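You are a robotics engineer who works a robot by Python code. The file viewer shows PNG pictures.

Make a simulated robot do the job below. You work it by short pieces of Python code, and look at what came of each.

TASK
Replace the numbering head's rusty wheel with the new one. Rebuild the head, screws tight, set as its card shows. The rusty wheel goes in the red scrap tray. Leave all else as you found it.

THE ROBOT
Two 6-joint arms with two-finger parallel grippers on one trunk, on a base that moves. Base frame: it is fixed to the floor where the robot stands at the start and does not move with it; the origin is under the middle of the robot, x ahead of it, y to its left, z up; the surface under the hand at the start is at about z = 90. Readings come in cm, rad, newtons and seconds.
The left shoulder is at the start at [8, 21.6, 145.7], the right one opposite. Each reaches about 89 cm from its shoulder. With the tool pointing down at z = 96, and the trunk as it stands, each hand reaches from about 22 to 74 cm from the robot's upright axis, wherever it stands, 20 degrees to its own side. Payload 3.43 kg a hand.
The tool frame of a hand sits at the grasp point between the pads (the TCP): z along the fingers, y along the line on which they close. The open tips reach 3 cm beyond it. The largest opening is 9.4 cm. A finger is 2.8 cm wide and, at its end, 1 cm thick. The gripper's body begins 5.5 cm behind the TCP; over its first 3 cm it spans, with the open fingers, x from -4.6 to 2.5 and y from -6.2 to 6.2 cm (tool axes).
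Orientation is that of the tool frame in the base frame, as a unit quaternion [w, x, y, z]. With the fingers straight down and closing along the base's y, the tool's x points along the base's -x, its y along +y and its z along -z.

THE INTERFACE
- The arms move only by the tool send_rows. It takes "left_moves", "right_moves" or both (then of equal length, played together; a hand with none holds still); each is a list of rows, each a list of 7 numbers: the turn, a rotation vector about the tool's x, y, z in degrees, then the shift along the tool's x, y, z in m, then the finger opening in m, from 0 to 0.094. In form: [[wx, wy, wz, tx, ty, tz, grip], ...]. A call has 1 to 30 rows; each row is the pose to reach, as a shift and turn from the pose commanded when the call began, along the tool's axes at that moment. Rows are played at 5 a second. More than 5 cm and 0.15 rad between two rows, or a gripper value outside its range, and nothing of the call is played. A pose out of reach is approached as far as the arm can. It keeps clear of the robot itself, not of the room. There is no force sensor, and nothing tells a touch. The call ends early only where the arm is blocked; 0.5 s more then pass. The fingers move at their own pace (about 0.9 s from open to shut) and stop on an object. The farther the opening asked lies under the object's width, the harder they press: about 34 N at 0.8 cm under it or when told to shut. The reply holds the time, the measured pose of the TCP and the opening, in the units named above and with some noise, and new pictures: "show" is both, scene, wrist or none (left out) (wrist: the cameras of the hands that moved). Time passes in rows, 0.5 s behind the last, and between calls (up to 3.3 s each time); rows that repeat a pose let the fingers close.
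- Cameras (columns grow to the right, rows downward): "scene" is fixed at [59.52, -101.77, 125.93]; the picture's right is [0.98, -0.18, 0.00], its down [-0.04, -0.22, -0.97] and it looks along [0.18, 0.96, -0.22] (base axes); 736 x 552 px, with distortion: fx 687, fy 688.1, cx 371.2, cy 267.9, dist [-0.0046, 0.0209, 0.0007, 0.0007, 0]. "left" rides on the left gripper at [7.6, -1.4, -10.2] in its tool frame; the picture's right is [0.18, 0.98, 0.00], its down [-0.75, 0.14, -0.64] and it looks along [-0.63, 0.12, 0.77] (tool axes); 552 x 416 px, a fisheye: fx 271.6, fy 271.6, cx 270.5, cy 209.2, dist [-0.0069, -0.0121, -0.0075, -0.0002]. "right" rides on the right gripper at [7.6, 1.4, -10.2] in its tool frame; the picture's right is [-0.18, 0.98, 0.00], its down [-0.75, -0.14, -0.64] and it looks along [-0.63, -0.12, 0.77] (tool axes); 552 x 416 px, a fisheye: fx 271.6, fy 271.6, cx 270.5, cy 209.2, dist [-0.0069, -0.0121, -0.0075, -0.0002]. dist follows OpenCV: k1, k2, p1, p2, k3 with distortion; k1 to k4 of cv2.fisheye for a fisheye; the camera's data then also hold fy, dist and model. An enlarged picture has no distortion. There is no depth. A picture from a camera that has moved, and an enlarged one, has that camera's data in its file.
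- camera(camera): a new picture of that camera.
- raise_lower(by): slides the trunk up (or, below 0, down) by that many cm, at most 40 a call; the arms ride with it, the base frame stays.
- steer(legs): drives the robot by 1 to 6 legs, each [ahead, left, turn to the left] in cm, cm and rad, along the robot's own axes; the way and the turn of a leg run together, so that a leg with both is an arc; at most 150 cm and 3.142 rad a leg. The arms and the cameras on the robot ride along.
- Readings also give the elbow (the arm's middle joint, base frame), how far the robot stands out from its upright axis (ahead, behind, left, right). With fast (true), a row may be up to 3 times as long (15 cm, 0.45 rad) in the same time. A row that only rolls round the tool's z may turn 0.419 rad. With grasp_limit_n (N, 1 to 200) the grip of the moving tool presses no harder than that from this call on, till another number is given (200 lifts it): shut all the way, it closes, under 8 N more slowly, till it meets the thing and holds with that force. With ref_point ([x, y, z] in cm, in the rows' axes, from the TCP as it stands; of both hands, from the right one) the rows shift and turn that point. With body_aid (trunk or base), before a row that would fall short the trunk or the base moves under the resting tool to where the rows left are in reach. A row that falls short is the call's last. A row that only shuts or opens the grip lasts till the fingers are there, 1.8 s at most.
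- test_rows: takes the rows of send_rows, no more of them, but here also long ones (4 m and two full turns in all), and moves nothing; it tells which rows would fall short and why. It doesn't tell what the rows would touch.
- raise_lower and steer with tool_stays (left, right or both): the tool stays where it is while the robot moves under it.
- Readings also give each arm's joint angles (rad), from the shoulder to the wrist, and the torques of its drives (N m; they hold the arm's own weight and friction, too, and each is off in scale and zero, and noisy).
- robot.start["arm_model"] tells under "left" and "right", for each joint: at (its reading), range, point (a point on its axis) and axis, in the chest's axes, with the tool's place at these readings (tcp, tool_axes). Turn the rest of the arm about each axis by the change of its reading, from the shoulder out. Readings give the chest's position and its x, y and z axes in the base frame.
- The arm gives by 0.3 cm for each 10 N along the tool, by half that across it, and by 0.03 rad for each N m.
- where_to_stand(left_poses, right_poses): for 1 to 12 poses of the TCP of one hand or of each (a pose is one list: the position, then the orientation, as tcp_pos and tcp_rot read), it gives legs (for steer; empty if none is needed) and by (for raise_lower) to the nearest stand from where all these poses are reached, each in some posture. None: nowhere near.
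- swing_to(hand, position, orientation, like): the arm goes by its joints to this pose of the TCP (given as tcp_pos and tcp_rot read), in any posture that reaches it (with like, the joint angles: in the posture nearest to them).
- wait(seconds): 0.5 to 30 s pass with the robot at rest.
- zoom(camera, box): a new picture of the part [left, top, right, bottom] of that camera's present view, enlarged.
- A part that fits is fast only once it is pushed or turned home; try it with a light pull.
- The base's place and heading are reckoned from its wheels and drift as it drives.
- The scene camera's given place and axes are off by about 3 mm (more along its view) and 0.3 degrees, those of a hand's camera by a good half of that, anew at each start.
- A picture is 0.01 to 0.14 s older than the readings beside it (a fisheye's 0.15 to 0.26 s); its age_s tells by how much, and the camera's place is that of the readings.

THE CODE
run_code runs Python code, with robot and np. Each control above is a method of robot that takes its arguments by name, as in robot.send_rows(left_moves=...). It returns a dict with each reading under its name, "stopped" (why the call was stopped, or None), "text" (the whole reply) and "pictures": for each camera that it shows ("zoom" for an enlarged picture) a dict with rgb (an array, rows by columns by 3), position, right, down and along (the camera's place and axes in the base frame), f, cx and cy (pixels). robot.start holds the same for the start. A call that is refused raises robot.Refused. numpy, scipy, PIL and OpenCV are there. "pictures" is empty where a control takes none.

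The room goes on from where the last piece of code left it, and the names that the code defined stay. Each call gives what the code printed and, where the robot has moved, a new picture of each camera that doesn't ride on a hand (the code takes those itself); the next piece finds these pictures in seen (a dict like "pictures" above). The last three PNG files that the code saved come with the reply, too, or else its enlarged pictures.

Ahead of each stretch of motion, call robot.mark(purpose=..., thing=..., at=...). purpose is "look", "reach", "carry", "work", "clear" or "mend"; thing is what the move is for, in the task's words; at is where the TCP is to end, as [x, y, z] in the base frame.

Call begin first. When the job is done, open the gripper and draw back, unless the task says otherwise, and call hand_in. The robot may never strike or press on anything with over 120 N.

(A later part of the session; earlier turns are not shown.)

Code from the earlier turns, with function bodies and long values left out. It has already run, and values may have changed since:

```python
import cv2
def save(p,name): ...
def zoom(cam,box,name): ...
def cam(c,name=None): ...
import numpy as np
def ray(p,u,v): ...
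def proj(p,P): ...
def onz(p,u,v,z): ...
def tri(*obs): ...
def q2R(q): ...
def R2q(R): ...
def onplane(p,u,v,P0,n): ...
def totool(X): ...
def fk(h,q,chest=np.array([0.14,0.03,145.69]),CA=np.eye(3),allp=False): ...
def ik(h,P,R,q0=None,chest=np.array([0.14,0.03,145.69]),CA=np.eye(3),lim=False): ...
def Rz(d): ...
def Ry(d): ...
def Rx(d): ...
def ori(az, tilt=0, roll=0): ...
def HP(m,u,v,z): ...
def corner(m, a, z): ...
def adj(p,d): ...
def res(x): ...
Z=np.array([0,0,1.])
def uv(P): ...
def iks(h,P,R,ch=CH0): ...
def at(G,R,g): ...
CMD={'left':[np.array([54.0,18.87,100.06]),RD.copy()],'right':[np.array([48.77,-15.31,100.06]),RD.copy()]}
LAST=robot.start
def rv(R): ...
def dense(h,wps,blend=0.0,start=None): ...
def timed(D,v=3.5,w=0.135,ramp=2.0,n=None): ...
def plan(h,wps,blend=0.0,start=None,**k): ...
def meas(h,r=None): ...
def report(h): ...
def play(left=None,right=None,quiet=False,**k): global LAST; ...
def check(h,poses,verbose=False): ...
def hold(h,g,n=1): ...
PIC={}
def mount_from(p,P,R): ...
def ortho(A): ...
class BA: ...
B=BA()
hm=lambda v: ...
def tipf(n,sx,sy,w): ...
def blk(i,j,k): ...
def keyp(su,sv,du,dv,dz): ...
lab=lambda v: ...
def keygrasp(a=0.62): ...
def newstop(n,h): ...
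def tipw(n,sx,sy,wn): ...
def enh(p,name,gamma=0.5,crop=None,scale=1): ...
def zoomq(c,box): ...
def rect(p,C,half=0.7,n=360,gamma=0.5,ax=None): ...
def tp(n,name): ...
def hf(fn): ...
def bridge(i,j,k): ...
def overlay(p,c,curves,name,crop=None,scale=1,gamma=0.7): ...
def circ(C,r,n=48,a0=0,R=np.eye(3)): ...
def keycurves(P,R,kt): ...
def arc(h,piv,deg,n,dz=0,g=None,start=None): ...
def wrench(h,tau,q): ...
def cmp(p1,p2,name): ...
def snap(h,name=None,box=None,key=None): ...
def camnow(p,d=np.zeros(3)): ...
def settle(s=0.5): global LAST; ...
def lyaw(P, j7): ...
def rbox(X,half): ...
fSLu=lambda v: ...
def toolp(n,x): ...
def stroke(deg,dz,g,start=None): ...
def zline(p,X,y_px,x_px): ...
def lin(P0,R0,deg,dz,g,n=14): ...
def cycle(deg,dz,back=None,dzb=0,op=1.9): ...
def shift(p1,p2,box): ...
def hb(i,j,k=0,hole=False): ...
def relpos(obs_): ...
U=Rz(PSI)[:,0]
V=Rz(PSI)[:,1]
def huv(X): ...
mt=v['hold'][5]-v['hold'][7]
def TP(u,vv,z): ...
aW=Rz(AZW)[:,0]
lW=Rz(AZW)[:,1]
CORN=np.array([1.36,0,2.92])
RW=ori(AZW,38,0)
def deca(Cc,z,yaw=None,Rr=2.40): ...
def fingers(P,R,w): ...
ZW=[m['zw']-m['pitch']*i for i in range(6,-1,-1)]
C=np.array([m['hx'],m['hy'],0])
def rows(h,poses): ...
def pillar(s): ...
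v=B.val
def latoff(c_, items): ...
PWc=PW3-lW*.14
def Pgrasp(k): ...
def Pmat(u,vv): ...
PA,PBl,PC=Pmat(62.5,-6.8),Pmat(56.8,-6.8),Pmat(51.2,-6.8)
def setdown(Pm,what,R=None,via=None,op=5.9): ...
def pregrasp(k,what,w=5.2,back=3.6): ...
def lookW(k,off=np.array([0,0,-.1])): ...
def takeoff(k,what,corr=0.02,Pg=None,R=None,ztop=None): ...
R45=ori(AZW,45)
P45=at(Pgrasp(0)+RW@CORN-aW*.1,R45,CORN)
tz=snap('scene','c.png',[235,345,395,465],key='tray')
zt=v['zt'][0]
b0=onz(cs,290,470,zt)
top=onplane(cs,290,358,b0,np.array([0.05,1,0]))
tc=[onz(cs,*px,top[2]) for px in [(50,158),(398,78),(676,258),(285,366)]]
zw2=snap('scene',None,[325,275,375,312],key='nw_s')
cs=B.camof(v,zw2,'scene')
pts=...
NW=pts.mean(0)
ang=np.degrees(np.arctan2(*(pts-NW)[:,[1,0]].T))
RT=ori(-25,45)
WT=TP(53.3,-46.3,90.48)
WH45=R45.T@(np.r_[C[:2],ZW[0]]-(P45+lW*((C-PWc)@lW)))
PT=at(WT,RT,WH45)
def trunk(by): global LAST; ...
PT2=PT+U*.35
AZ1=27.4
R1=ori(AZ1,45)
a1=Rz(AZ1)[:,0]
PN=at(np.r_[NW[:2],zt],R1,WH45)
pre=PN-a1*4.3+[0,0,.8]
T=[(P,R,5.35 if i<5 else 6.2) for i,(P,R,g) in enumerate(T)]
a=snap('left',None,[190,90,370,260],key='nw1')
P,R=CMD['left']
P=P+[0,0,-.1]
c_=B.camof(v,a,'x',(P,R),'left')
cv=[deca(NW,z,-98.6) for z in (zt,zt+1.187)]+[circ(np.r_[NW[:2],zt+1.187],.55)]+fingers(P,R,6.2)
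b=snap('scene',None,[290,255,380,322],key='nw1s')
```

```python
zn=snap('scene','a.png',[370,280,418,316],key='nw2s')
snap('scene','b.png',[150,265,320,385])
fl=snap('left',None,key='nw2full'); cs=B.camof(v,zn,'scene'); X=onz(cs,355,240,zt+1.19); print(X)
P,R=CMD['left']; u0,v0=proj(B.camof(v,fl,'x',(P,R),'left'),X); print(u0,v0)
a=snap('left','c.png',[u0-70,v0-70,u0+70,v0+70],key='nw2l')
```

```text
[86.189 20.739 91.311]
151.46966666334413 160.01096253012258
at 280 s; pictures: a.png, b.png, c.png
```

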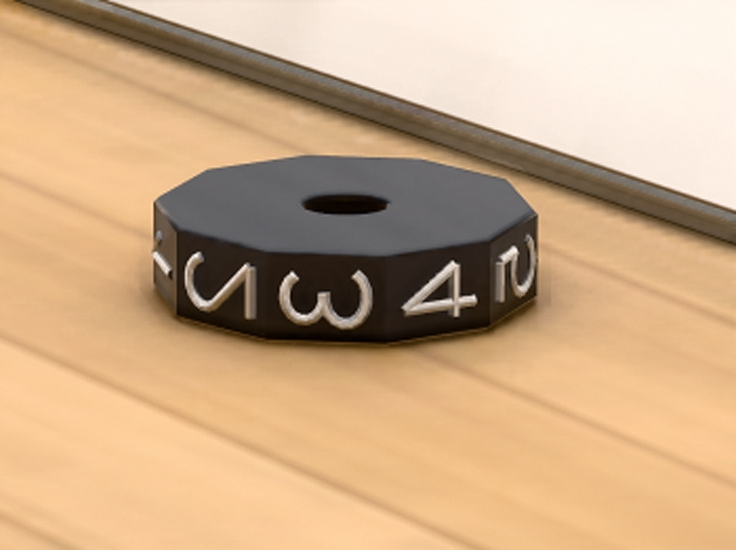

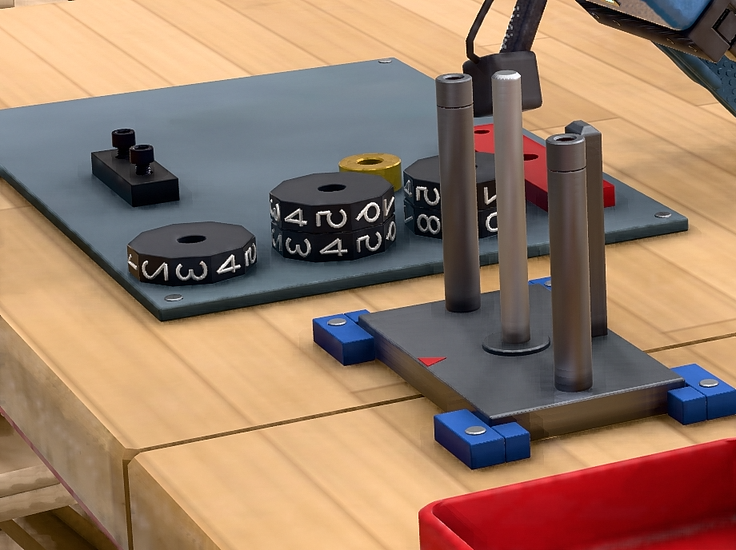

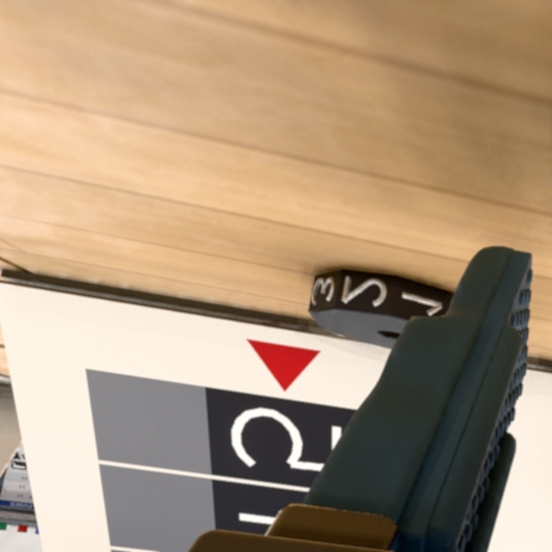

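```python
pts=np.array([onz(cs,*px,zt+1.187) for px in [(278,251),(386,257),(491,244),(537,214),(505,177),(419,158),(308,155),(207,170),(154,201),(177,232)]])
NW=pts.mean(0); ang=np.degrees(np.arctan2(*(pts-NW)[:,[1,0]].T)); aa=(ang-36*np.arange(10)+180)%360-180; print(NW,onz(cs,346,204,zt+1.187),np.linalg.norm((pts-NW)[:,:2],axis=1),aa)
F3=aa.mean()+18; print('face 3',F3)
P,R=CMD['left']; P=P+[-.15,-.1,-.1]
overlay(a,B.camof(v,a,'x',(P,R),'left'),[deca(NW,z,F3) for z in (zt,zt+1.187)],'a.png',[250,200,500,400],3)
for up in (-12,-14,-16,-18):
    ch=np.r_[0,0,145.7+up]
    for az in (F3+90,F3+126):
      for tl in (45,50):
        R=ori(az,tl); print(up,round(az,1),tl,iks('left',at(np.r_[NW[:2],90.4],R,CORN),R,ch))
```

```text
[86.427 22.363 91.308] [86.439 22.429 91.308] [2.319 2.453 2.516 2.408 2.461 2.502 2.483 2.425 2.415 2.475] [-123.383 -126.622 -128.804 -128.399 -120.875 -123.918 -126.854 -127.459 -123.641 -124.146]
face 3 -107.41014188787173
-12 -17.4 45 (array([ 0.086,  0.963,  0.   ,  0.478,  0.384, -0.734, -0.569]), 'FAIL', np.float64(0.44))
-12 -17.4 50 (array([ 0.095,  0.973,  0.   ,  0.398,  0.545, -0.611, -0.725]), 'ok', np.float64(0.36))
-12 18.6 45 (array([-0.065,  0.963,  0.   ,  0.479, -0.384, -0.735,  0.57 ]), 'FAIL', np.float64(0.44))
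-12 18.6 50 (array([-0.074,  0.975,  0.   ,  0.396, -0.546, -0.61 ,  0.727]), 'ok', np.float64(0.36))
-14 -17.4 45 (array([ 0.086,  1.024,  0.   ,  0.407,  0.415, -0.728, -0.6  ]), 'ok', np.float64(0.37))
-14 -17.4 50 (array([ 0.095,  0.921,  0.   ,  0.57 ,  0.471, -0.715, -0.631]), 'ok', np.float64(0.53))
-14 18.6 45 (array([-0.065,  1.025,  0.   ,  0.404, -0.416, -0.727,  0.602]), 'ok', np.float64(0.37))
-14 18.6 50 (array([-0.074,  0.921,  0.   ,  0.568, -0.472, -0.714,  0.632]), 'ok', np.float64(0.53))
-16 -17.4 45 (array([ 0.086,  0.981,  0.   ,  0.557,  0.373, -0.828, -0.542]), 'ok', np.float64(0.52))
-16 -17.4 50 (array([ 0.095,  0.899,  0.   ,  0.675,  0.431, -0.791, -0.577]), 'ok', np.float64(0.64))
-16 18.6 45 (array([-0.065,  0.982,  0.   ,  0.556, -0.374, -0.827,  0.543]), 'ok', np.float64(0.52))
-16 18.6 50 (array([-0.074,  0.9  ,  0.   ,  0.674, -0.432, -0.79 ,  0.578]), 'ok', np.float64(0.64))
-18 -17.4 45 (array([ 0.086,  0.965,  0.   ,  0.652,  0.349, -0.901, -0.505]), 'ok', np.float64(0.62))
-18 -17.4 50 (array([ 0.095,  0.891,  0.   ,  0.755,  0.405, -0.856, -0.538]), 'ok', np.float64(0.72))
-18 18.6 45 (array([-0.065,  0.966,  0.   ,  0.651, -0.35 , -0.901,  0.506]), 'ok', np.float64(0.62))
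-18 18.6 50 (array([-0.074,  0.891,  0.   ,  0.754, -0.405, -0.855,  0.539]), 'ok', np.float64(0.72))
at 280 s; pictures: a.png
```

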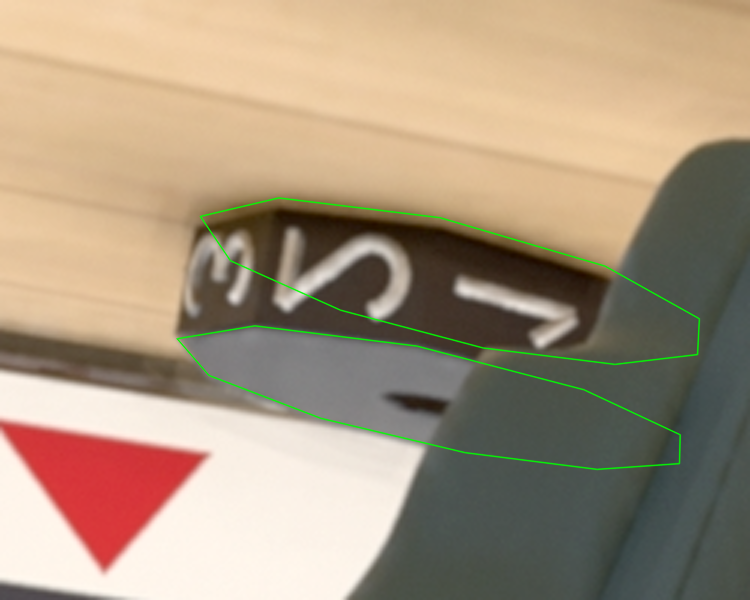

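```python
for uvs in [(61,12),(64,13),(66,14)]:
    X=TP(*uvs,mt)
    for az in (-50,-37,58,71):
        R=ori(az,45); print(uvs,az,iks('left',at(X,R,WH45),R,np.r_[0,0,133.7]))
AZ1=F3+126; R1=ori(AZ1,45); a1=Rz(AZ1)[:,0]
PN=at(np.r_[NW[:2],zt],R1,WH45); pre=PN-a1*4.3+[0,0,.6]
robot.mark(purpose='mend',thing='new wheel (found 8 cm from where it lay)',at=[float(x) for x in PN])
LAST=robot.raise_lower(by=-11,tool_stays='left'); print(LAST['stopped'],LAST['chest position'])
CMD['right'][0]=CMD['right'][0]+[0,0,-11]; report('left'); report('right')
```

```text
(61, 12) -50 (array([ 0.594,  0.214,  0.   ,  1.772,  0.804, -1.79 , -1.201]), 'ok', np.float64(0.22))
(61, 12) -37 (array([ 0.574,  0.125,  0.   ,  1.89 ,  0.729, -1.655, -1.018]), 'ok', np.float64(0.35))
(61, 12) 58 (array([-0.039,  0.073,  0.   ,  1.954, -0.661, -1.567,  0.894]), 'ok', np.float64(0.44))
(61, 12) 71 (array([-0.074,  0.157,  0.   ,  1.848, -0.761, -1.705,  1.087]), 'ok', np.float64(0.3))
(64, 13) -50 (array([ 0.6  ,  0.297,  0.   ,  1.655,  0.801, -1.771, -1.231]), 'ok', np.float64(0.24))
(64, 13) -37 (array([ 0.583,  0.207,  0.   ,  1.781,  0.731, -1.641, -1.041]), 'ok', np.float64(0.37))
(64, 13) 58 (array([ 0.015,  0.136,  0.   ,  1.875, -0.637, -1.526,  0.864]), 'ok', np.float64(0.48))
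(64, 13) 71 (array([-0.022,  0.219,  0.   ,  1.766, -0.742, -1.658,  1.066]), 'ok', np.float64(0.35))
(66, 14) -50 (array([ 0.611,  0.356,  0.   ,  1.567,  0.799, -1.758, -1.259]), 'ok', np.float64(0.25))
(66, 14) -37 (array([ 0.595,  0.264,  0.   ,  1.702,  0.734, -1.632, -1.065]), 'ok', np.float64(0.38))
(66, 14) 58 (array([ 0.055,  0.177,  0.   ,  1.822, -0.618, -1.494,  0.842]), 'ok', np.float64(0.51))
(66, 14) 71 (array([ 0.017,  0.258,  0.   ,  1.71 , -0.728, -1.622,  1.05 ]), 'ok', np.float64(0.38))
None [0.09, -0.07, 129.74]
left t 282.4 cmd [74.366 24.911 94.245] err [-0.236 -0.271 -0.035] rot(deg,base) [-0.208  0.163  0.207] w 6.13 q [-0.065, 0.564, 0.0, 1.367, -0.394, -1.253, 0.538] tau [-1.0, 19.82, -0.4, 7.09, -0.66, 0.87, -0.11] chest 129.74
right t 282.4 cmd [ 45.  -25.   87.5] err [0.08 0.01 0.08] rot(deg,base) [0.126 0.132 0.003] w 0.41 q [0.6, 0.007, 0.0, 1.775, 1.152, -1.822, 0.115] tau [-0.89, 9.67, 0.64, 7.41, 1.13, 0.32, -0.03] chest 129.74
at 282 s; pictures: scene
```

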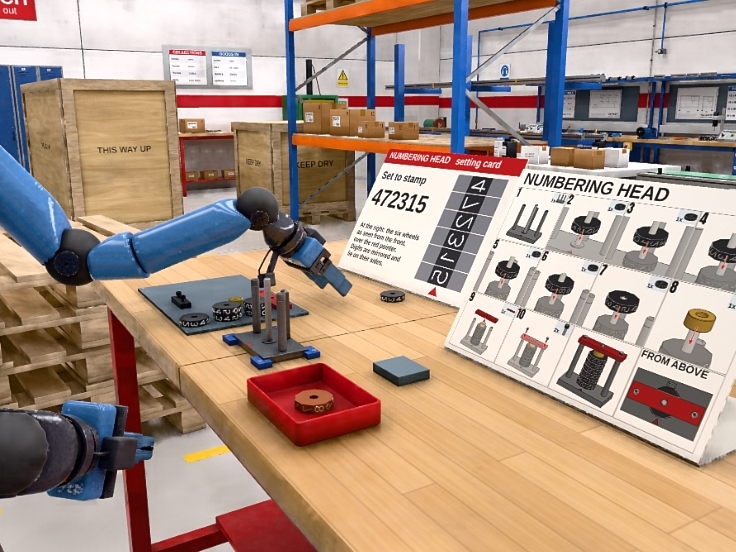

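```python
P0,R0_=CMD['left']
T=plan('left',[(pre-a1*3+[0,0,.4],R1),(pre,R1)],blend=.8,v=2.2)
check('left',T); robot.mark(purpose='reach',thing='new wheel',at=[float(x) for x in PN]); play(left=T,quiet=True); settle(); report('left')
def lookN(X,yaw,w,sbox,off=np.array([-.15,-.1,-.1])):
    a=snap('left',None,[190,90,370,260]); P,R=CMD['left']; P=P+off; c_=B.camof(v,a,'x',(P,R),'left')
    cv=[deca(X,z,yaw) for z in (X[2],X[2]+1.187)]+[circ(X+[0,0,1.187],.55)]+fingers(P,R,w)
    overlay(a,c_,cv,'a.png',None,1.6); b=snap('scene',None,sbox); cs=B.camof(v,b,'scene'); overlay(b,cs,cv,'b.png',None,1.2)
    return a,c_,b,cs
a,c_,b,cs=lookN(np.r_[NW[:2],zt],F3,6.2,[335,255,425,322])
```

```text
check left 7 rows; margin 0.772 err 0.0 max dq 0.1 end q [-0.091  0.78   0.     0.967 -0.339 -1.033  0.482]
left t 284.7 cmd [81.496 20.705 94.045] err [-0.226 -0.125 -0.175] rot(deg,base) [0.122 0.209 0.288] w 6.13 q [-0.094, 0.775, 0.0, 0.977, -0.342, -1.042, 0.485] tau [-1.89, 24.54, -0.07, 7.65, -0.44, 0.75, -0.13] chest 129.74
at 285 s; pictures: scene, a.png, b.png
```

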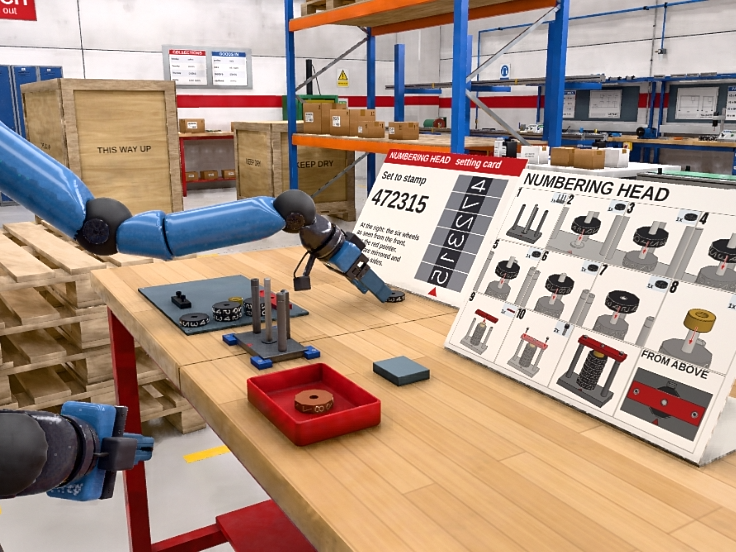

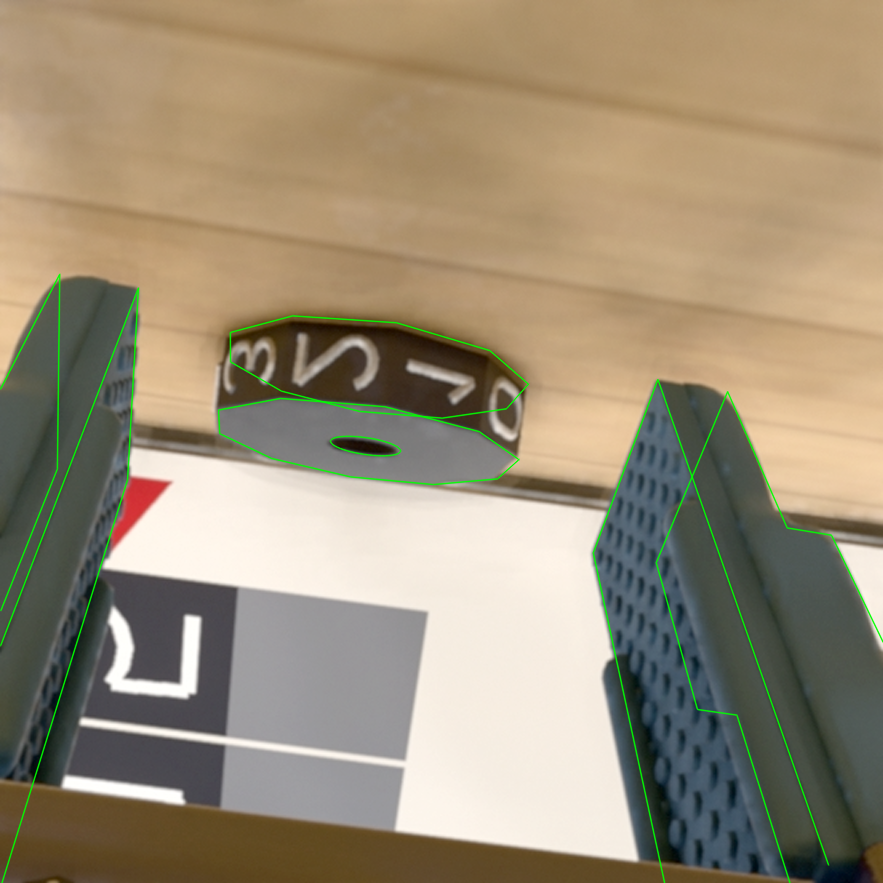

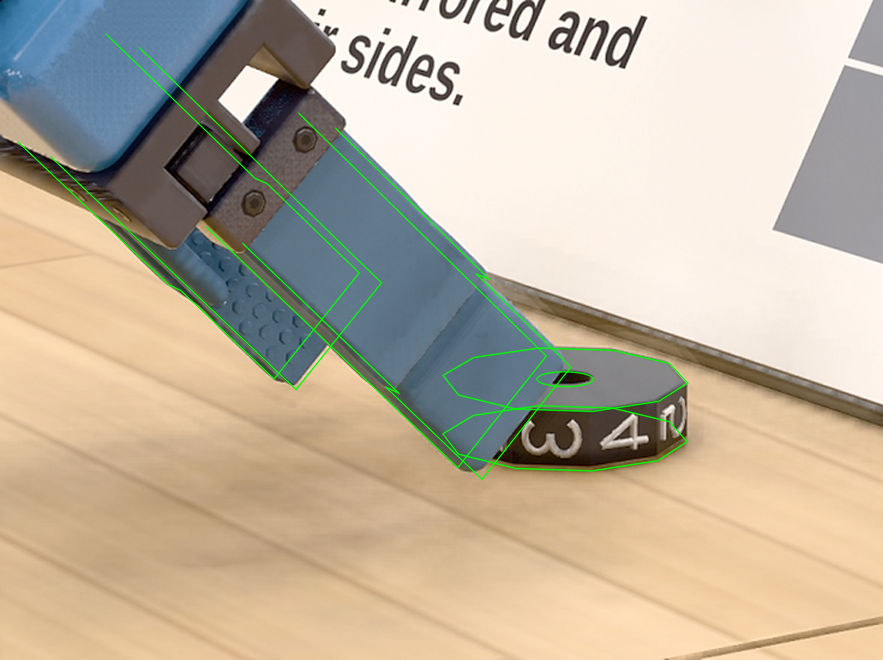

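```python
PN2=PN+[.17,.1,.03]
P0,R0_=CMD['left']
T=plan('left',[(PN2-a1*1.5+[0,0,.1],R1),(PN2,R1)],blend=.4,v=1.2); check('left',T)
play(left=T+[(PN2,R1,0.)])
snap('left','c.png',[170,100,380,290],key='nw_g')
XS=TP(64,13,mt); AZ2=-43.; R2=ori(AZ2,45); P2=at(XS,R2,WH45)+[.17,.1,.03]
robot.mark(purpose='carry',thing='new wheel to the mat, turning it',at=[float(x) for x in P2])
trunk(4)
a=snap('left','a.png',[170,100,380,290],key='nw_up'); cmp(PIC['up0'],a,'b.png')
```

```text
check left 6 rows; margin 0.458 err 0.0 max dq 0.12 end q [-0.062  1.013  0.     0.492 -0.383 -0.796  0.555]
left t 287.6 cmd [85.742 22.176 93.475] err [-0.242 -0.136 -0.265] rot(deg,base) [0.017 0.192 0.245] w 4.64 q [-0.066, 1.002, 0.0, 0.513, -0.384, -0.812, 0.557] tau [-1.73, 24.09, -0.38, 7.66, -0.47, 0.73, -0.1] chest 129.74
None 129.74 [0.14, -0.06, 133.66] [-66.8, 17.2]
left t 288.7 cmd [85.742 22.176 97.475] err [-0.042 -0.196 -0.315] rot(deg,base) [0.    0.297 0.252] w 4.64 q [-0.066, 0.997, 0.0, 0.524, -0.382, -0.817, 0.553] tau [-1.1, 27.74, 0.21, 8.7, -0.52, 0.84, -0.15] chest 133.66
right t 288.7 cmd [ 45.  -25.   91.5] err [ 0.07  0.2  -0.15] rot(deg,base) [ 0.031  0.153 -0.01 ] w 0.41 q [0.6, 0.003, 0.0, 1.777, 1.152, -1.822, 0.115] tau [-0.62, 9.81, 0.8, 7.85, 1.23, 0.14, 0.06] chest 133.66
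at 289 s; pictures: scene, c.png, a.png, b.png
```

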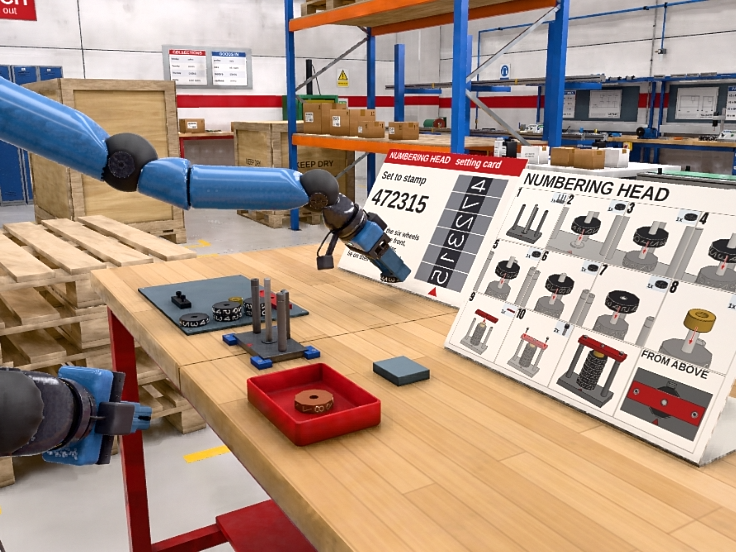

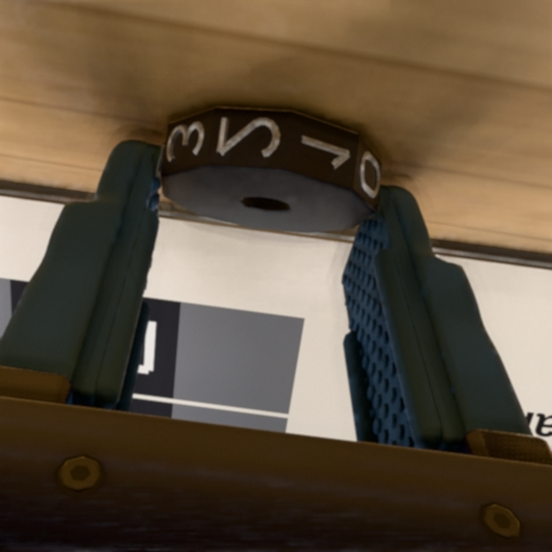

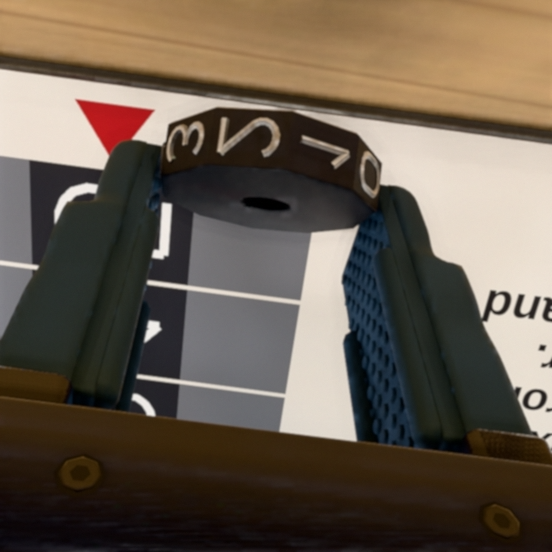

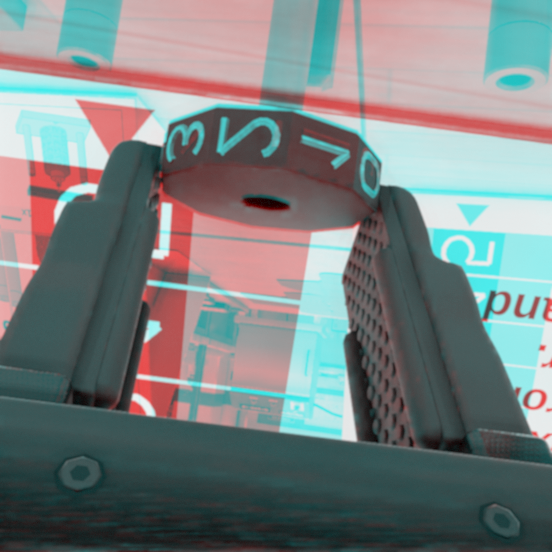

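```python
P2=at(XS,R2,WH45)+[.12,.1,.12]
T=plan('left',[([70,30,97.6],ori(-5,45)),(P2+[2,-.5,3.2],ori(AZ2+5,45)),(P2+[0,0,.7],R2)],blend=1,v=3); T+=plan('left',[(P2,R2)],start=T[-1],v=.35)
check('left',T); play(left=T)
snap('scene','c.png',[150,240,300,350])
robot.mark(purpose='reach',thing='new wheel (regrip with the 5 in front)',at=[float(x) for x in at(XS,ori(AZ2+108,45),WH45)])
play(left=hold('left',6.8),quiet=True)
piv=P2+R2@WH45
wp=[(piv+Rz(d)@(P2-piv)+[0,0,.3*min(1,d/12)],Rz(d)@R2) for d in np.arange(12,109,12)]
T=plan('left',wp,w=.14); check('left',T); play(left=T,quiet=True); settle(); report('left')
R3=CMD['left'][1]
a,c_,b,cs=lookN(XS,F3-AZ1+AZ2,6.8,[185,250,275,317],off=np.array([-.12,-.1,-.15]))
```

```text
check left 19 rows; margin 0.288 err 0.0 max dq 0.24 end q [ 0.594  0.253  0.     1.723  0.769 -1.704 -1.128]
left t 292.8 cmd [54.469 35.915 94.142] err [-0.269 -0.235 -0.212] rot(deg,base) [ 0.167 -0.154  0.182] w 4.64 q [0.593, 0.239, 0.0, 1.737, 0.766, -1.698, -1.127] tau [-1.78, 14.18, 0.16, 6.01, 0.49, 0.34, -0.16] chest 133.58
check left 16 rows; margin 0.319 err 0.0 max dq 0.18 end q [-0.005  0.187  0.     1.826 -0.698 -1.607  0.964]
left t 297.6 cmd [54.748 34.482 94.442] err [-0.168 -0.172 -0.222] rot(deg,base) [ 0.17   0.119 -0.126] w 6.75 q [-0.01, 0.178, 0.0, 1.831, -0.702, -1.606, 0.967] tau [-1.51, 12.24, -0.45, 7.03, -0.85, 0.51, -0.12] chest 133.58
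at 298 s; pictures: scene, c.png, a.png, b.png
```

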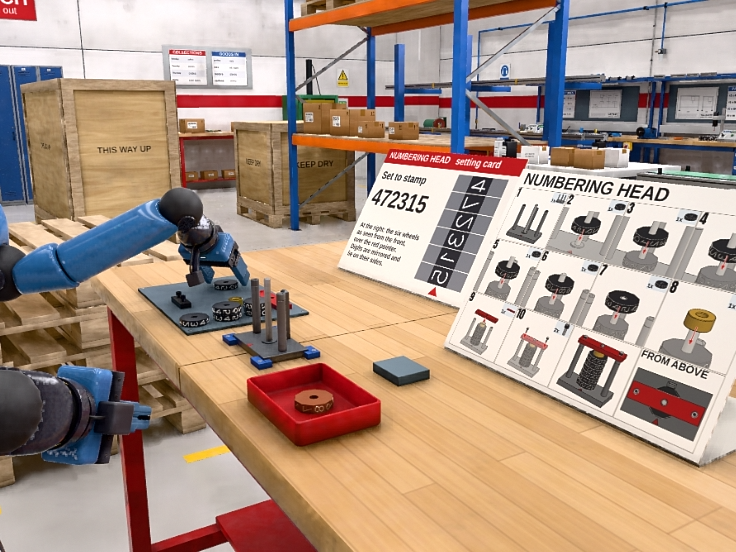

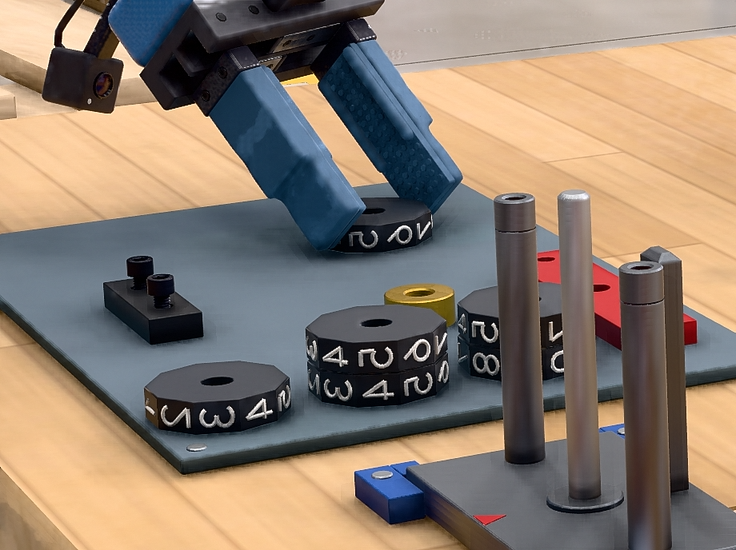

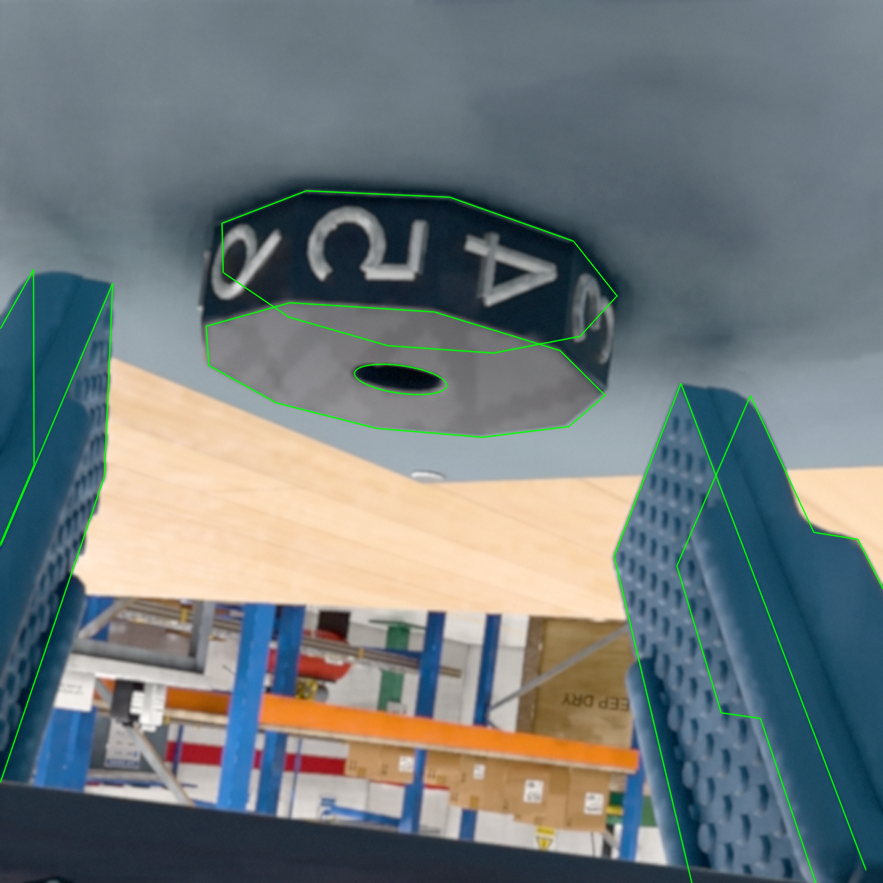

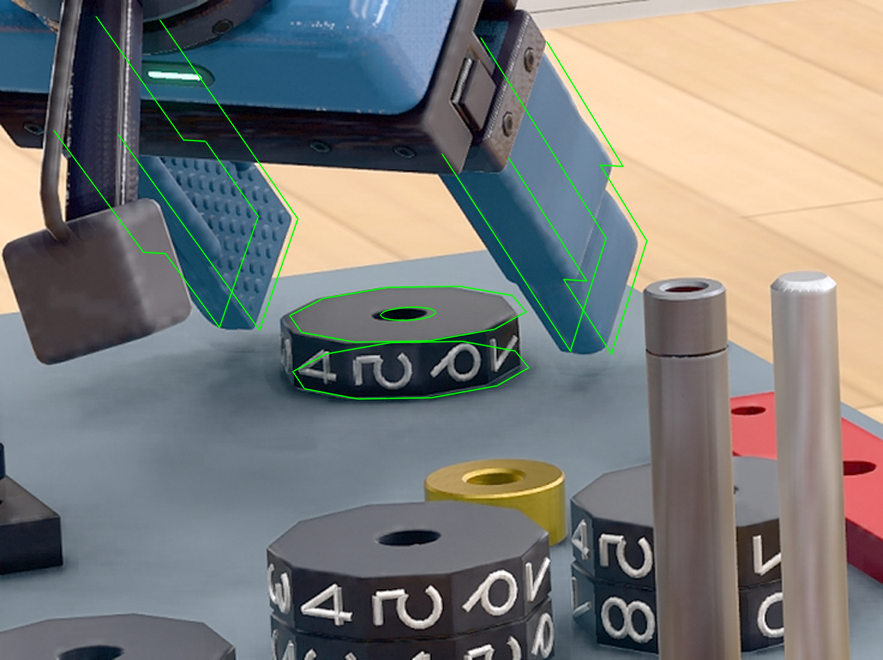

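```python
CMD['left'][0]=CMD['left'][0]+[-.21,-.19,-.08]   # re-sync my tally with the readings
P0,R3=CMD['left']; P3=P0+[0,0,-.3]
play(left=plan('left',[(P3,R3)],v=.3)+[(P3,R3,0.)])
a=snap('left',None,[170,100,380,290],key='nw_g2'); cmp(PIC['up0'],a,'c.png')
Pabove=np.r_[P45[:2]+[0,-.04],P45[2]+(101.15+.45-ZW[0])]
robot.mark(purpose='carry',thing='new wheel onto the spindle',at=[float(x) for x in P45])
trunk(12)
T=plan('left',[([58,18,106.3],ori(35,45)),([60.5,5,106.2],ori(10,45)),(Pabove+[0,0.3,.9],R45),(Pabove,R45)],blend=.6,v=3)
check('left',T); play(left=T,quiet=True); settle(); report('left')
a=snap('left',None,[170,100,380,290],key='in0'); b=snap('scene',None,[230,245,302,299],key='in0_s')
save(a,'a.png'); save(b,'b.png')
```

```text
left t 299.6 cmd [54.538 34.292 94.062] err [ 0.182  0.018 -0.212] rot(deg,base) [ 0.081  0.063 -0.163] w 4.64 q [-0.01, 0.18, 0.0, 1.82, -0.702, -1.599, 0.972] tau [-1.47, 15.14, -0.32, 7.87, -1.12, 0.62, -0.09] chest 133.58
None 133.58 [0.07, 0.09, 145.67] [-78.8, 5.2]
left t 301.6 cmd [ 54.538  34.292 106.062] err [ 0.252 -0.092 -0.252] rot(deg,base) [ 0.17   0.119 -0.126] w 4.64 q [-0.01, 0.176, 0.0, 1.82, -0.702, -1.595, 0.974] tau [-1.65, 14.57, -0.32, 8.08, -1.01, 0.48, -0.18] chest 145.67
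right t 301.6 cmd [ 45.  -25.  103.5] err [ 0.07  0.11 -0.06] rot(deg,base) [-0.061  0.011  0.046] w 0.41 q [0.6, 0.005, 0.0, 1.775, 1.152, -1.822, 0.113] tau [-0.67, 9.6, 0.66, 7.79, 1.21, 0.13, 0.06] chest 145.67
check left 15 rows; margin 0.411 err 0.0 max dq 0.05 end q [-0.548  0.302  0.     1.613 -0.435 -1.256  0.596]
left t 305.5 cmd [ 61.242  -1.306 104.924] err [ 0.328  0.006 -0.144] rot(deg,base) [-0.236  0.177  0.122] w 4.64 q [-0.546, 0.305, 0.0, 1.606, -0.431, -1.253, 0.599] tau [-1.6, 17.15, -0.12, 8.33, -0.77, 0.86, -0.06] chest 145.68
at 306 s; pictures: scene, c.png, a.png, b.png
```

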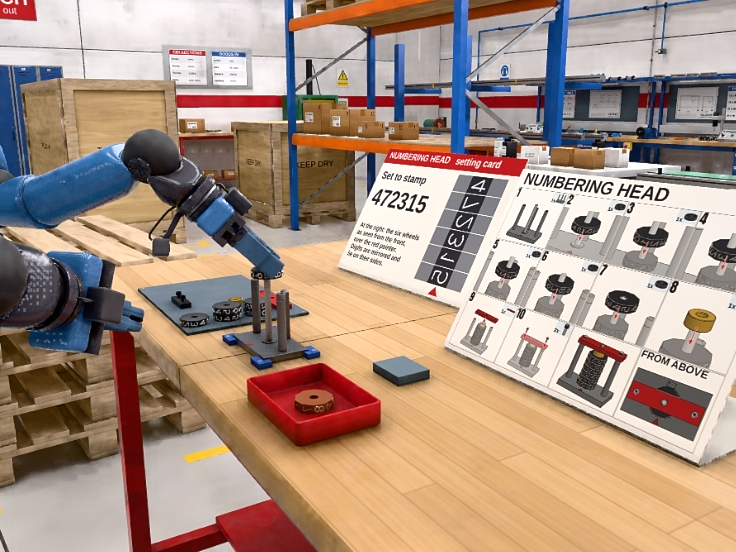

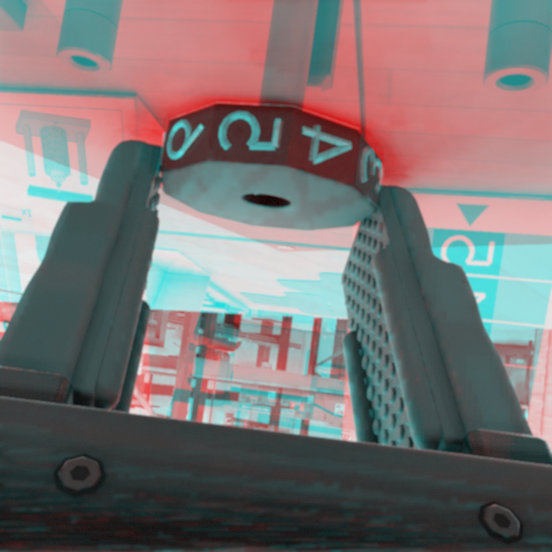

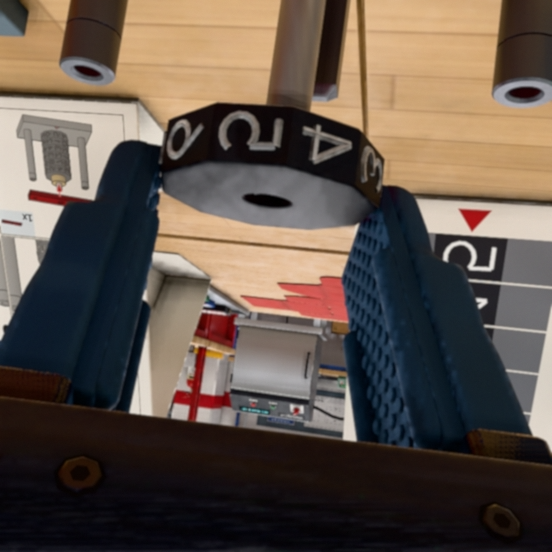

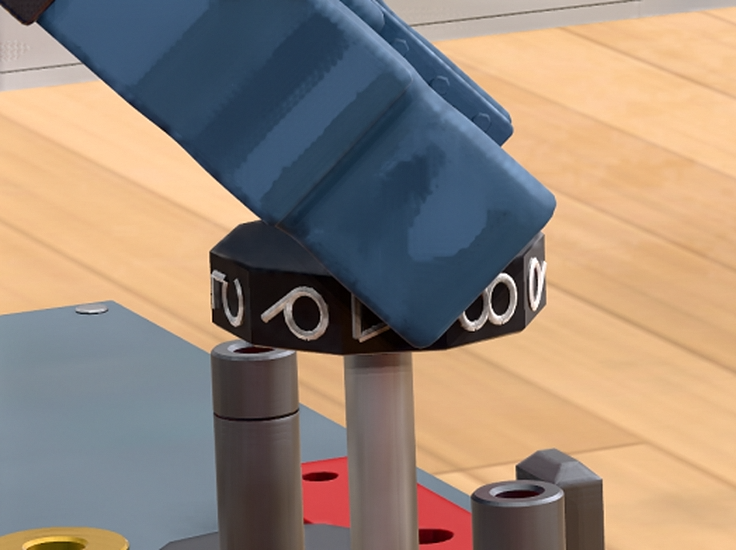

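```python
def axis_off(c_,px_axis,px_pt,X):
    # sideways offset of the point seen at px_pt from the upright axis seen at px_axis (X: about where both are); returns n,d with n.offset=d
    o,r1=ray(c_,*px_axis); _,r2=ray(c_,*px_pt)
    n=np.cross(Z,r1); n/=np.linalg.norm(n)
    t=np.linalg.norm((X-o)[:2])/np.linalg.norm(r2[:2]); return n[:2],float((r2*t)@n)
def edges(p,row,x0,x1,k=3):
    g=cv2.GaussianBlur(np.asarray(p['rgb']).astype(np.float32),(0,0),1.0)[row-k:row+k+1].mean(0)
    d=np.linalg.norm(np.gradient(g,axis=0),axis=1)
    out=[]
    for x in (x0,x1):
        s=slice(int(x)-6,int(x)+7); i=s.start+int(np.argmax(d[s])); a_,b_,c2=d[i-1:i+2]; out.append(i+.5*(a_-c2)/(a_-2*b_+c2))
    return out
def holec(p,box):
    g=cv2.GaussianBlur(np.asarray(p['rgb']).astype(np.float32).mean(2),(0,0),.8)[box[1]:box[3],box[0]:box[2]]
    mk=g<(g.min()+np.percentile(g,80))/2; n,lab,stt,cen=cv2.connectedComponentsWithStats(mk.astype(np.uint8))
    i=1+np.argmax(stt[1:,4]); return cen[i]+box[:2],stt[i]
def wheel_off(a,b,hole_box,sp_l,sp_s,wh_s):
    P,R=CMD['left']; cl=B.camof(v,a,'x',(P+[0,0,-.12],R),'left'); cs=B.camof(v,b,'scene')
    h,s_=holec(a,hole_box); e1=edges(a,*sp_l); e2=edges(b,*sp_s); e3=edges(b,*wh_s); print(h,s_,e1,e2,e3)
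    X=np.r_[C[:2],102]
    n1,d1=axis_off(cl,(np.mean(e1),sp_l[0]),h,X); n2,d2=axis_off(cs,(np.mean(e2),sp_s[0]),(np.mean(e3),wh_s[0]),X)
    d=np.linalg.solve(np.array([n1,n2]),[d1,d2])
    Xw=onplane(cl,*h,X,aW); print('wheel top z from hand cam',Xw[2])
    return d
d=wheel_off(a,b,(235,185,300,215),(80,273,312),(385,346,413),(300,211,546)); print('wheel - spindle',d)
```

```text
[266.753 200.468] [  8   9  49  14 494] [np.float32(269.0512), np.float32(314.73935)] [np.float32(344.10086), np.float32(412.4978)] [np.float32(213.80237), np.float32(539.18225)]
wheel top z from hand cam 102.66287137830629
wheel - spindle [ 0.014 -0.195]
at 306 s; pictures: none, as the robot has not moved
```

```python
P0,R0_=CMD['left']; P1=P0+[-.025,.195,0]
T=plan('left',[(P1+[0,0,-.05],R45),(P1+[0,0,-1.5],R45)],v=.35,blend=.05)
play(left=T)
a=snap('left','a.png',[170,100,380,290]); b=snap('scene','b.png',[230,245,302,299])
```

```text
left t 307.3 cmd [ 61.217  -1.111 103.424] err [ 0.103 -0.069 -0.054] rot(deg,base) [-0.236  0.177  0.122] w 4.64 q [-0.543, 0.291, 0.0, 1.578, -0.438, -1.213, 0.616] tau [-1.98, 15.74, -0.33, 7.74, -0.66, 0.57, -0.06] chest 145.68
at 307 s; pictures: scene, a.png, b.png
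```

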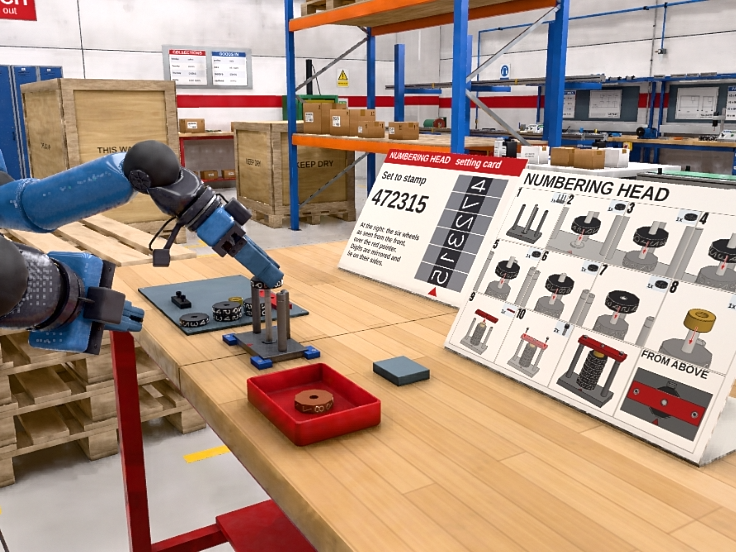

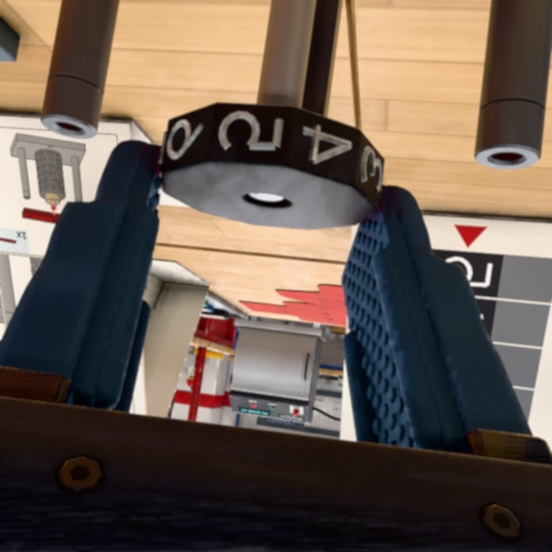

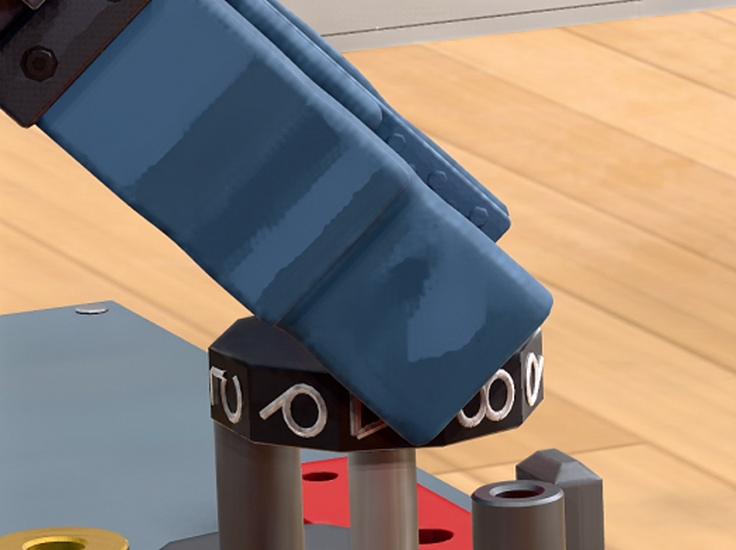

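```python
P0,R0_=CMD['left']; XY45=P0[:2].copy()
play(left=plan('left',[(P0+[0,0,-3.0],R45)],v=.6))
if meas('left')[0][2]-CMD['left'][0][2]>.2: raise RuntimeError('caught')
play(left=plan('left',[(np.r_[XY45,94.90],R45)],v=.9))
a=snap('left',None,[170,100,380,290]); cmp(PIC['on0'],a,'a.png'); b=snap('scene',None,[215,285,325,370]); cmp(PIC['on0_s'],b,'b.png')
```

```text
left t 308.9 cmd [ 61.217  -1.111 100.424] err [ 0.273 -0.069 -0.164] rot(deg,base) [-0.236  0.177  0.122] w 4.64 q [-0.543, 0.279, 0.0, 1.501, -0.452, -1.133, 0.656] tau [-0.75, 16.05, -0.48, 7.91, -0.67, 0.49, -0.07] chest 145.68
left t 311.1 cmd [61.217 -1.111 94.9  ] err [ 0.143 -0.109 -0.08 ] rot(deg,base) [-0.236  0.177  0.122] w 4.64 q [-0.543, 0.278, 0.0, 1.332, -0.497, -0.979, 0.747] tau [-1.61, 15.4, 0.27, 7.76, -0.9, 0.37, -0.05] chest 145.61
at 311 s; pictures: scene, a.png, b.png
```

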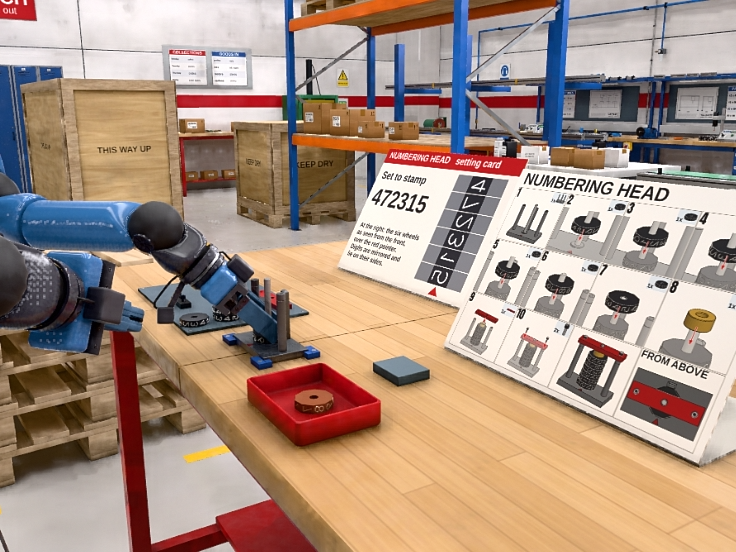

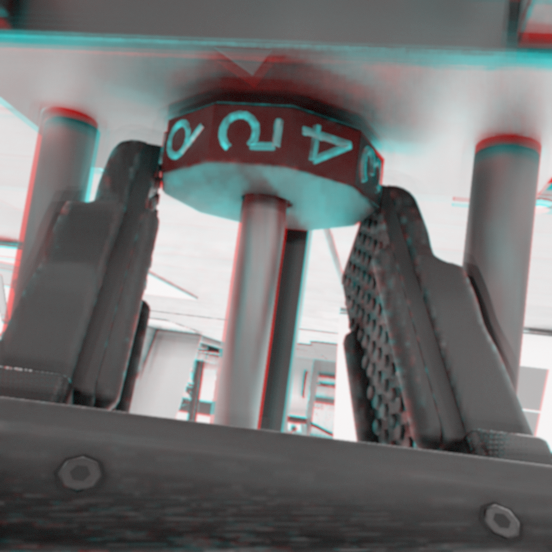

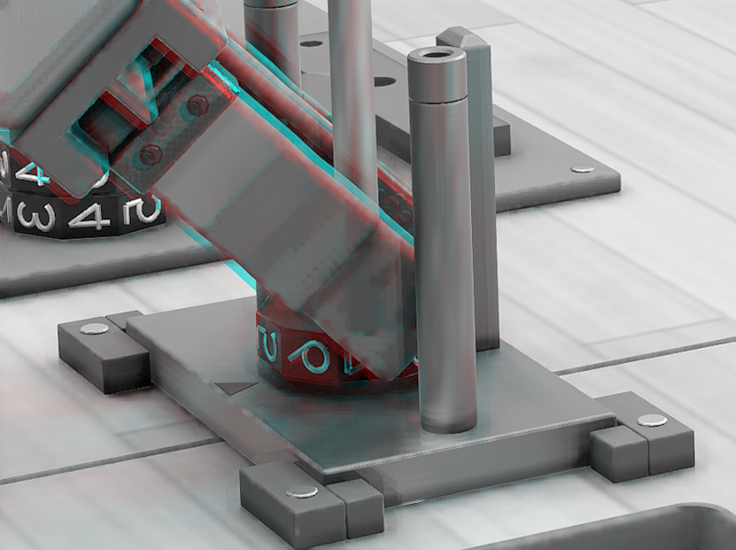

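```python
CMD['left'][0]=CMD['left'][0]+[.17,-.16,0]
def letgo(what):
    P0,R0=CMD['left']; robot.mark(purpose='clear',thing=what+' (left on the spindle)',at=[float(x) for x in P0-aW*5.5])
    play(left=[(P0-lW*.04,R0,5.1),(P0-lW*.08,R0,5.1)],quiet=True)
def fetch(Pm,what,key=None,up=2.6):
    P0,R0=CMD['left']; zb=max(P0[2]+1.2,Pm[2]+up+.6)
    T1=plan('left',[(P0-aW*5.6+[0,0,.4],R0),(np.r_[min(Pm[0],54.0),5.0,zb],RW),(Pm+[0,0,up],RW),(Pm+[0,0,.05],RW)],blend=.7,v=2.2)
    T=[]; 
    for P,R,g in T1: T.append((P,R,6.2 if ((P0-P)@aW>5.0 or (T and T[-1][2]==6.2)) else 5.1))
    check('left',T); robot.mark(purpose='reach',thing=what,at=[float(x) for x in Pm]); play(left=T)
    a=snap('left',None,[170,100,380,290])
    if key: cmp(PIC[key],a,'a.png')
letgo('new wheel')
fetch(PC,'second wheel','C_mat')
snap('scene','b.png',[150,265,320,385]); snap('right','c.png',rbox([62.2,-1.2,93],40));
```

```text
check left 13 rows; margin 0.653 err 0.0 max dq 0.09 end q [-0.337 -0.129  0.     1.851 -0.266 -1.111  0.435]
left t 315.0 cmd [49.789 12.002 94.184] err [0.021 0.268 0.046] rot(deg,base) [ 0.187  0.047 -0.158] w 6.26 q [-0.33, -0.134, 0.0, 1.854, -0.262, -1.107, 0.424] tau [-1.9, 6.84, -0.28, 8.36, -0.46, 0.6, -0.01] chest 145.61
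at 315 s; pictures: scene, a.png, b.png, c.png
```

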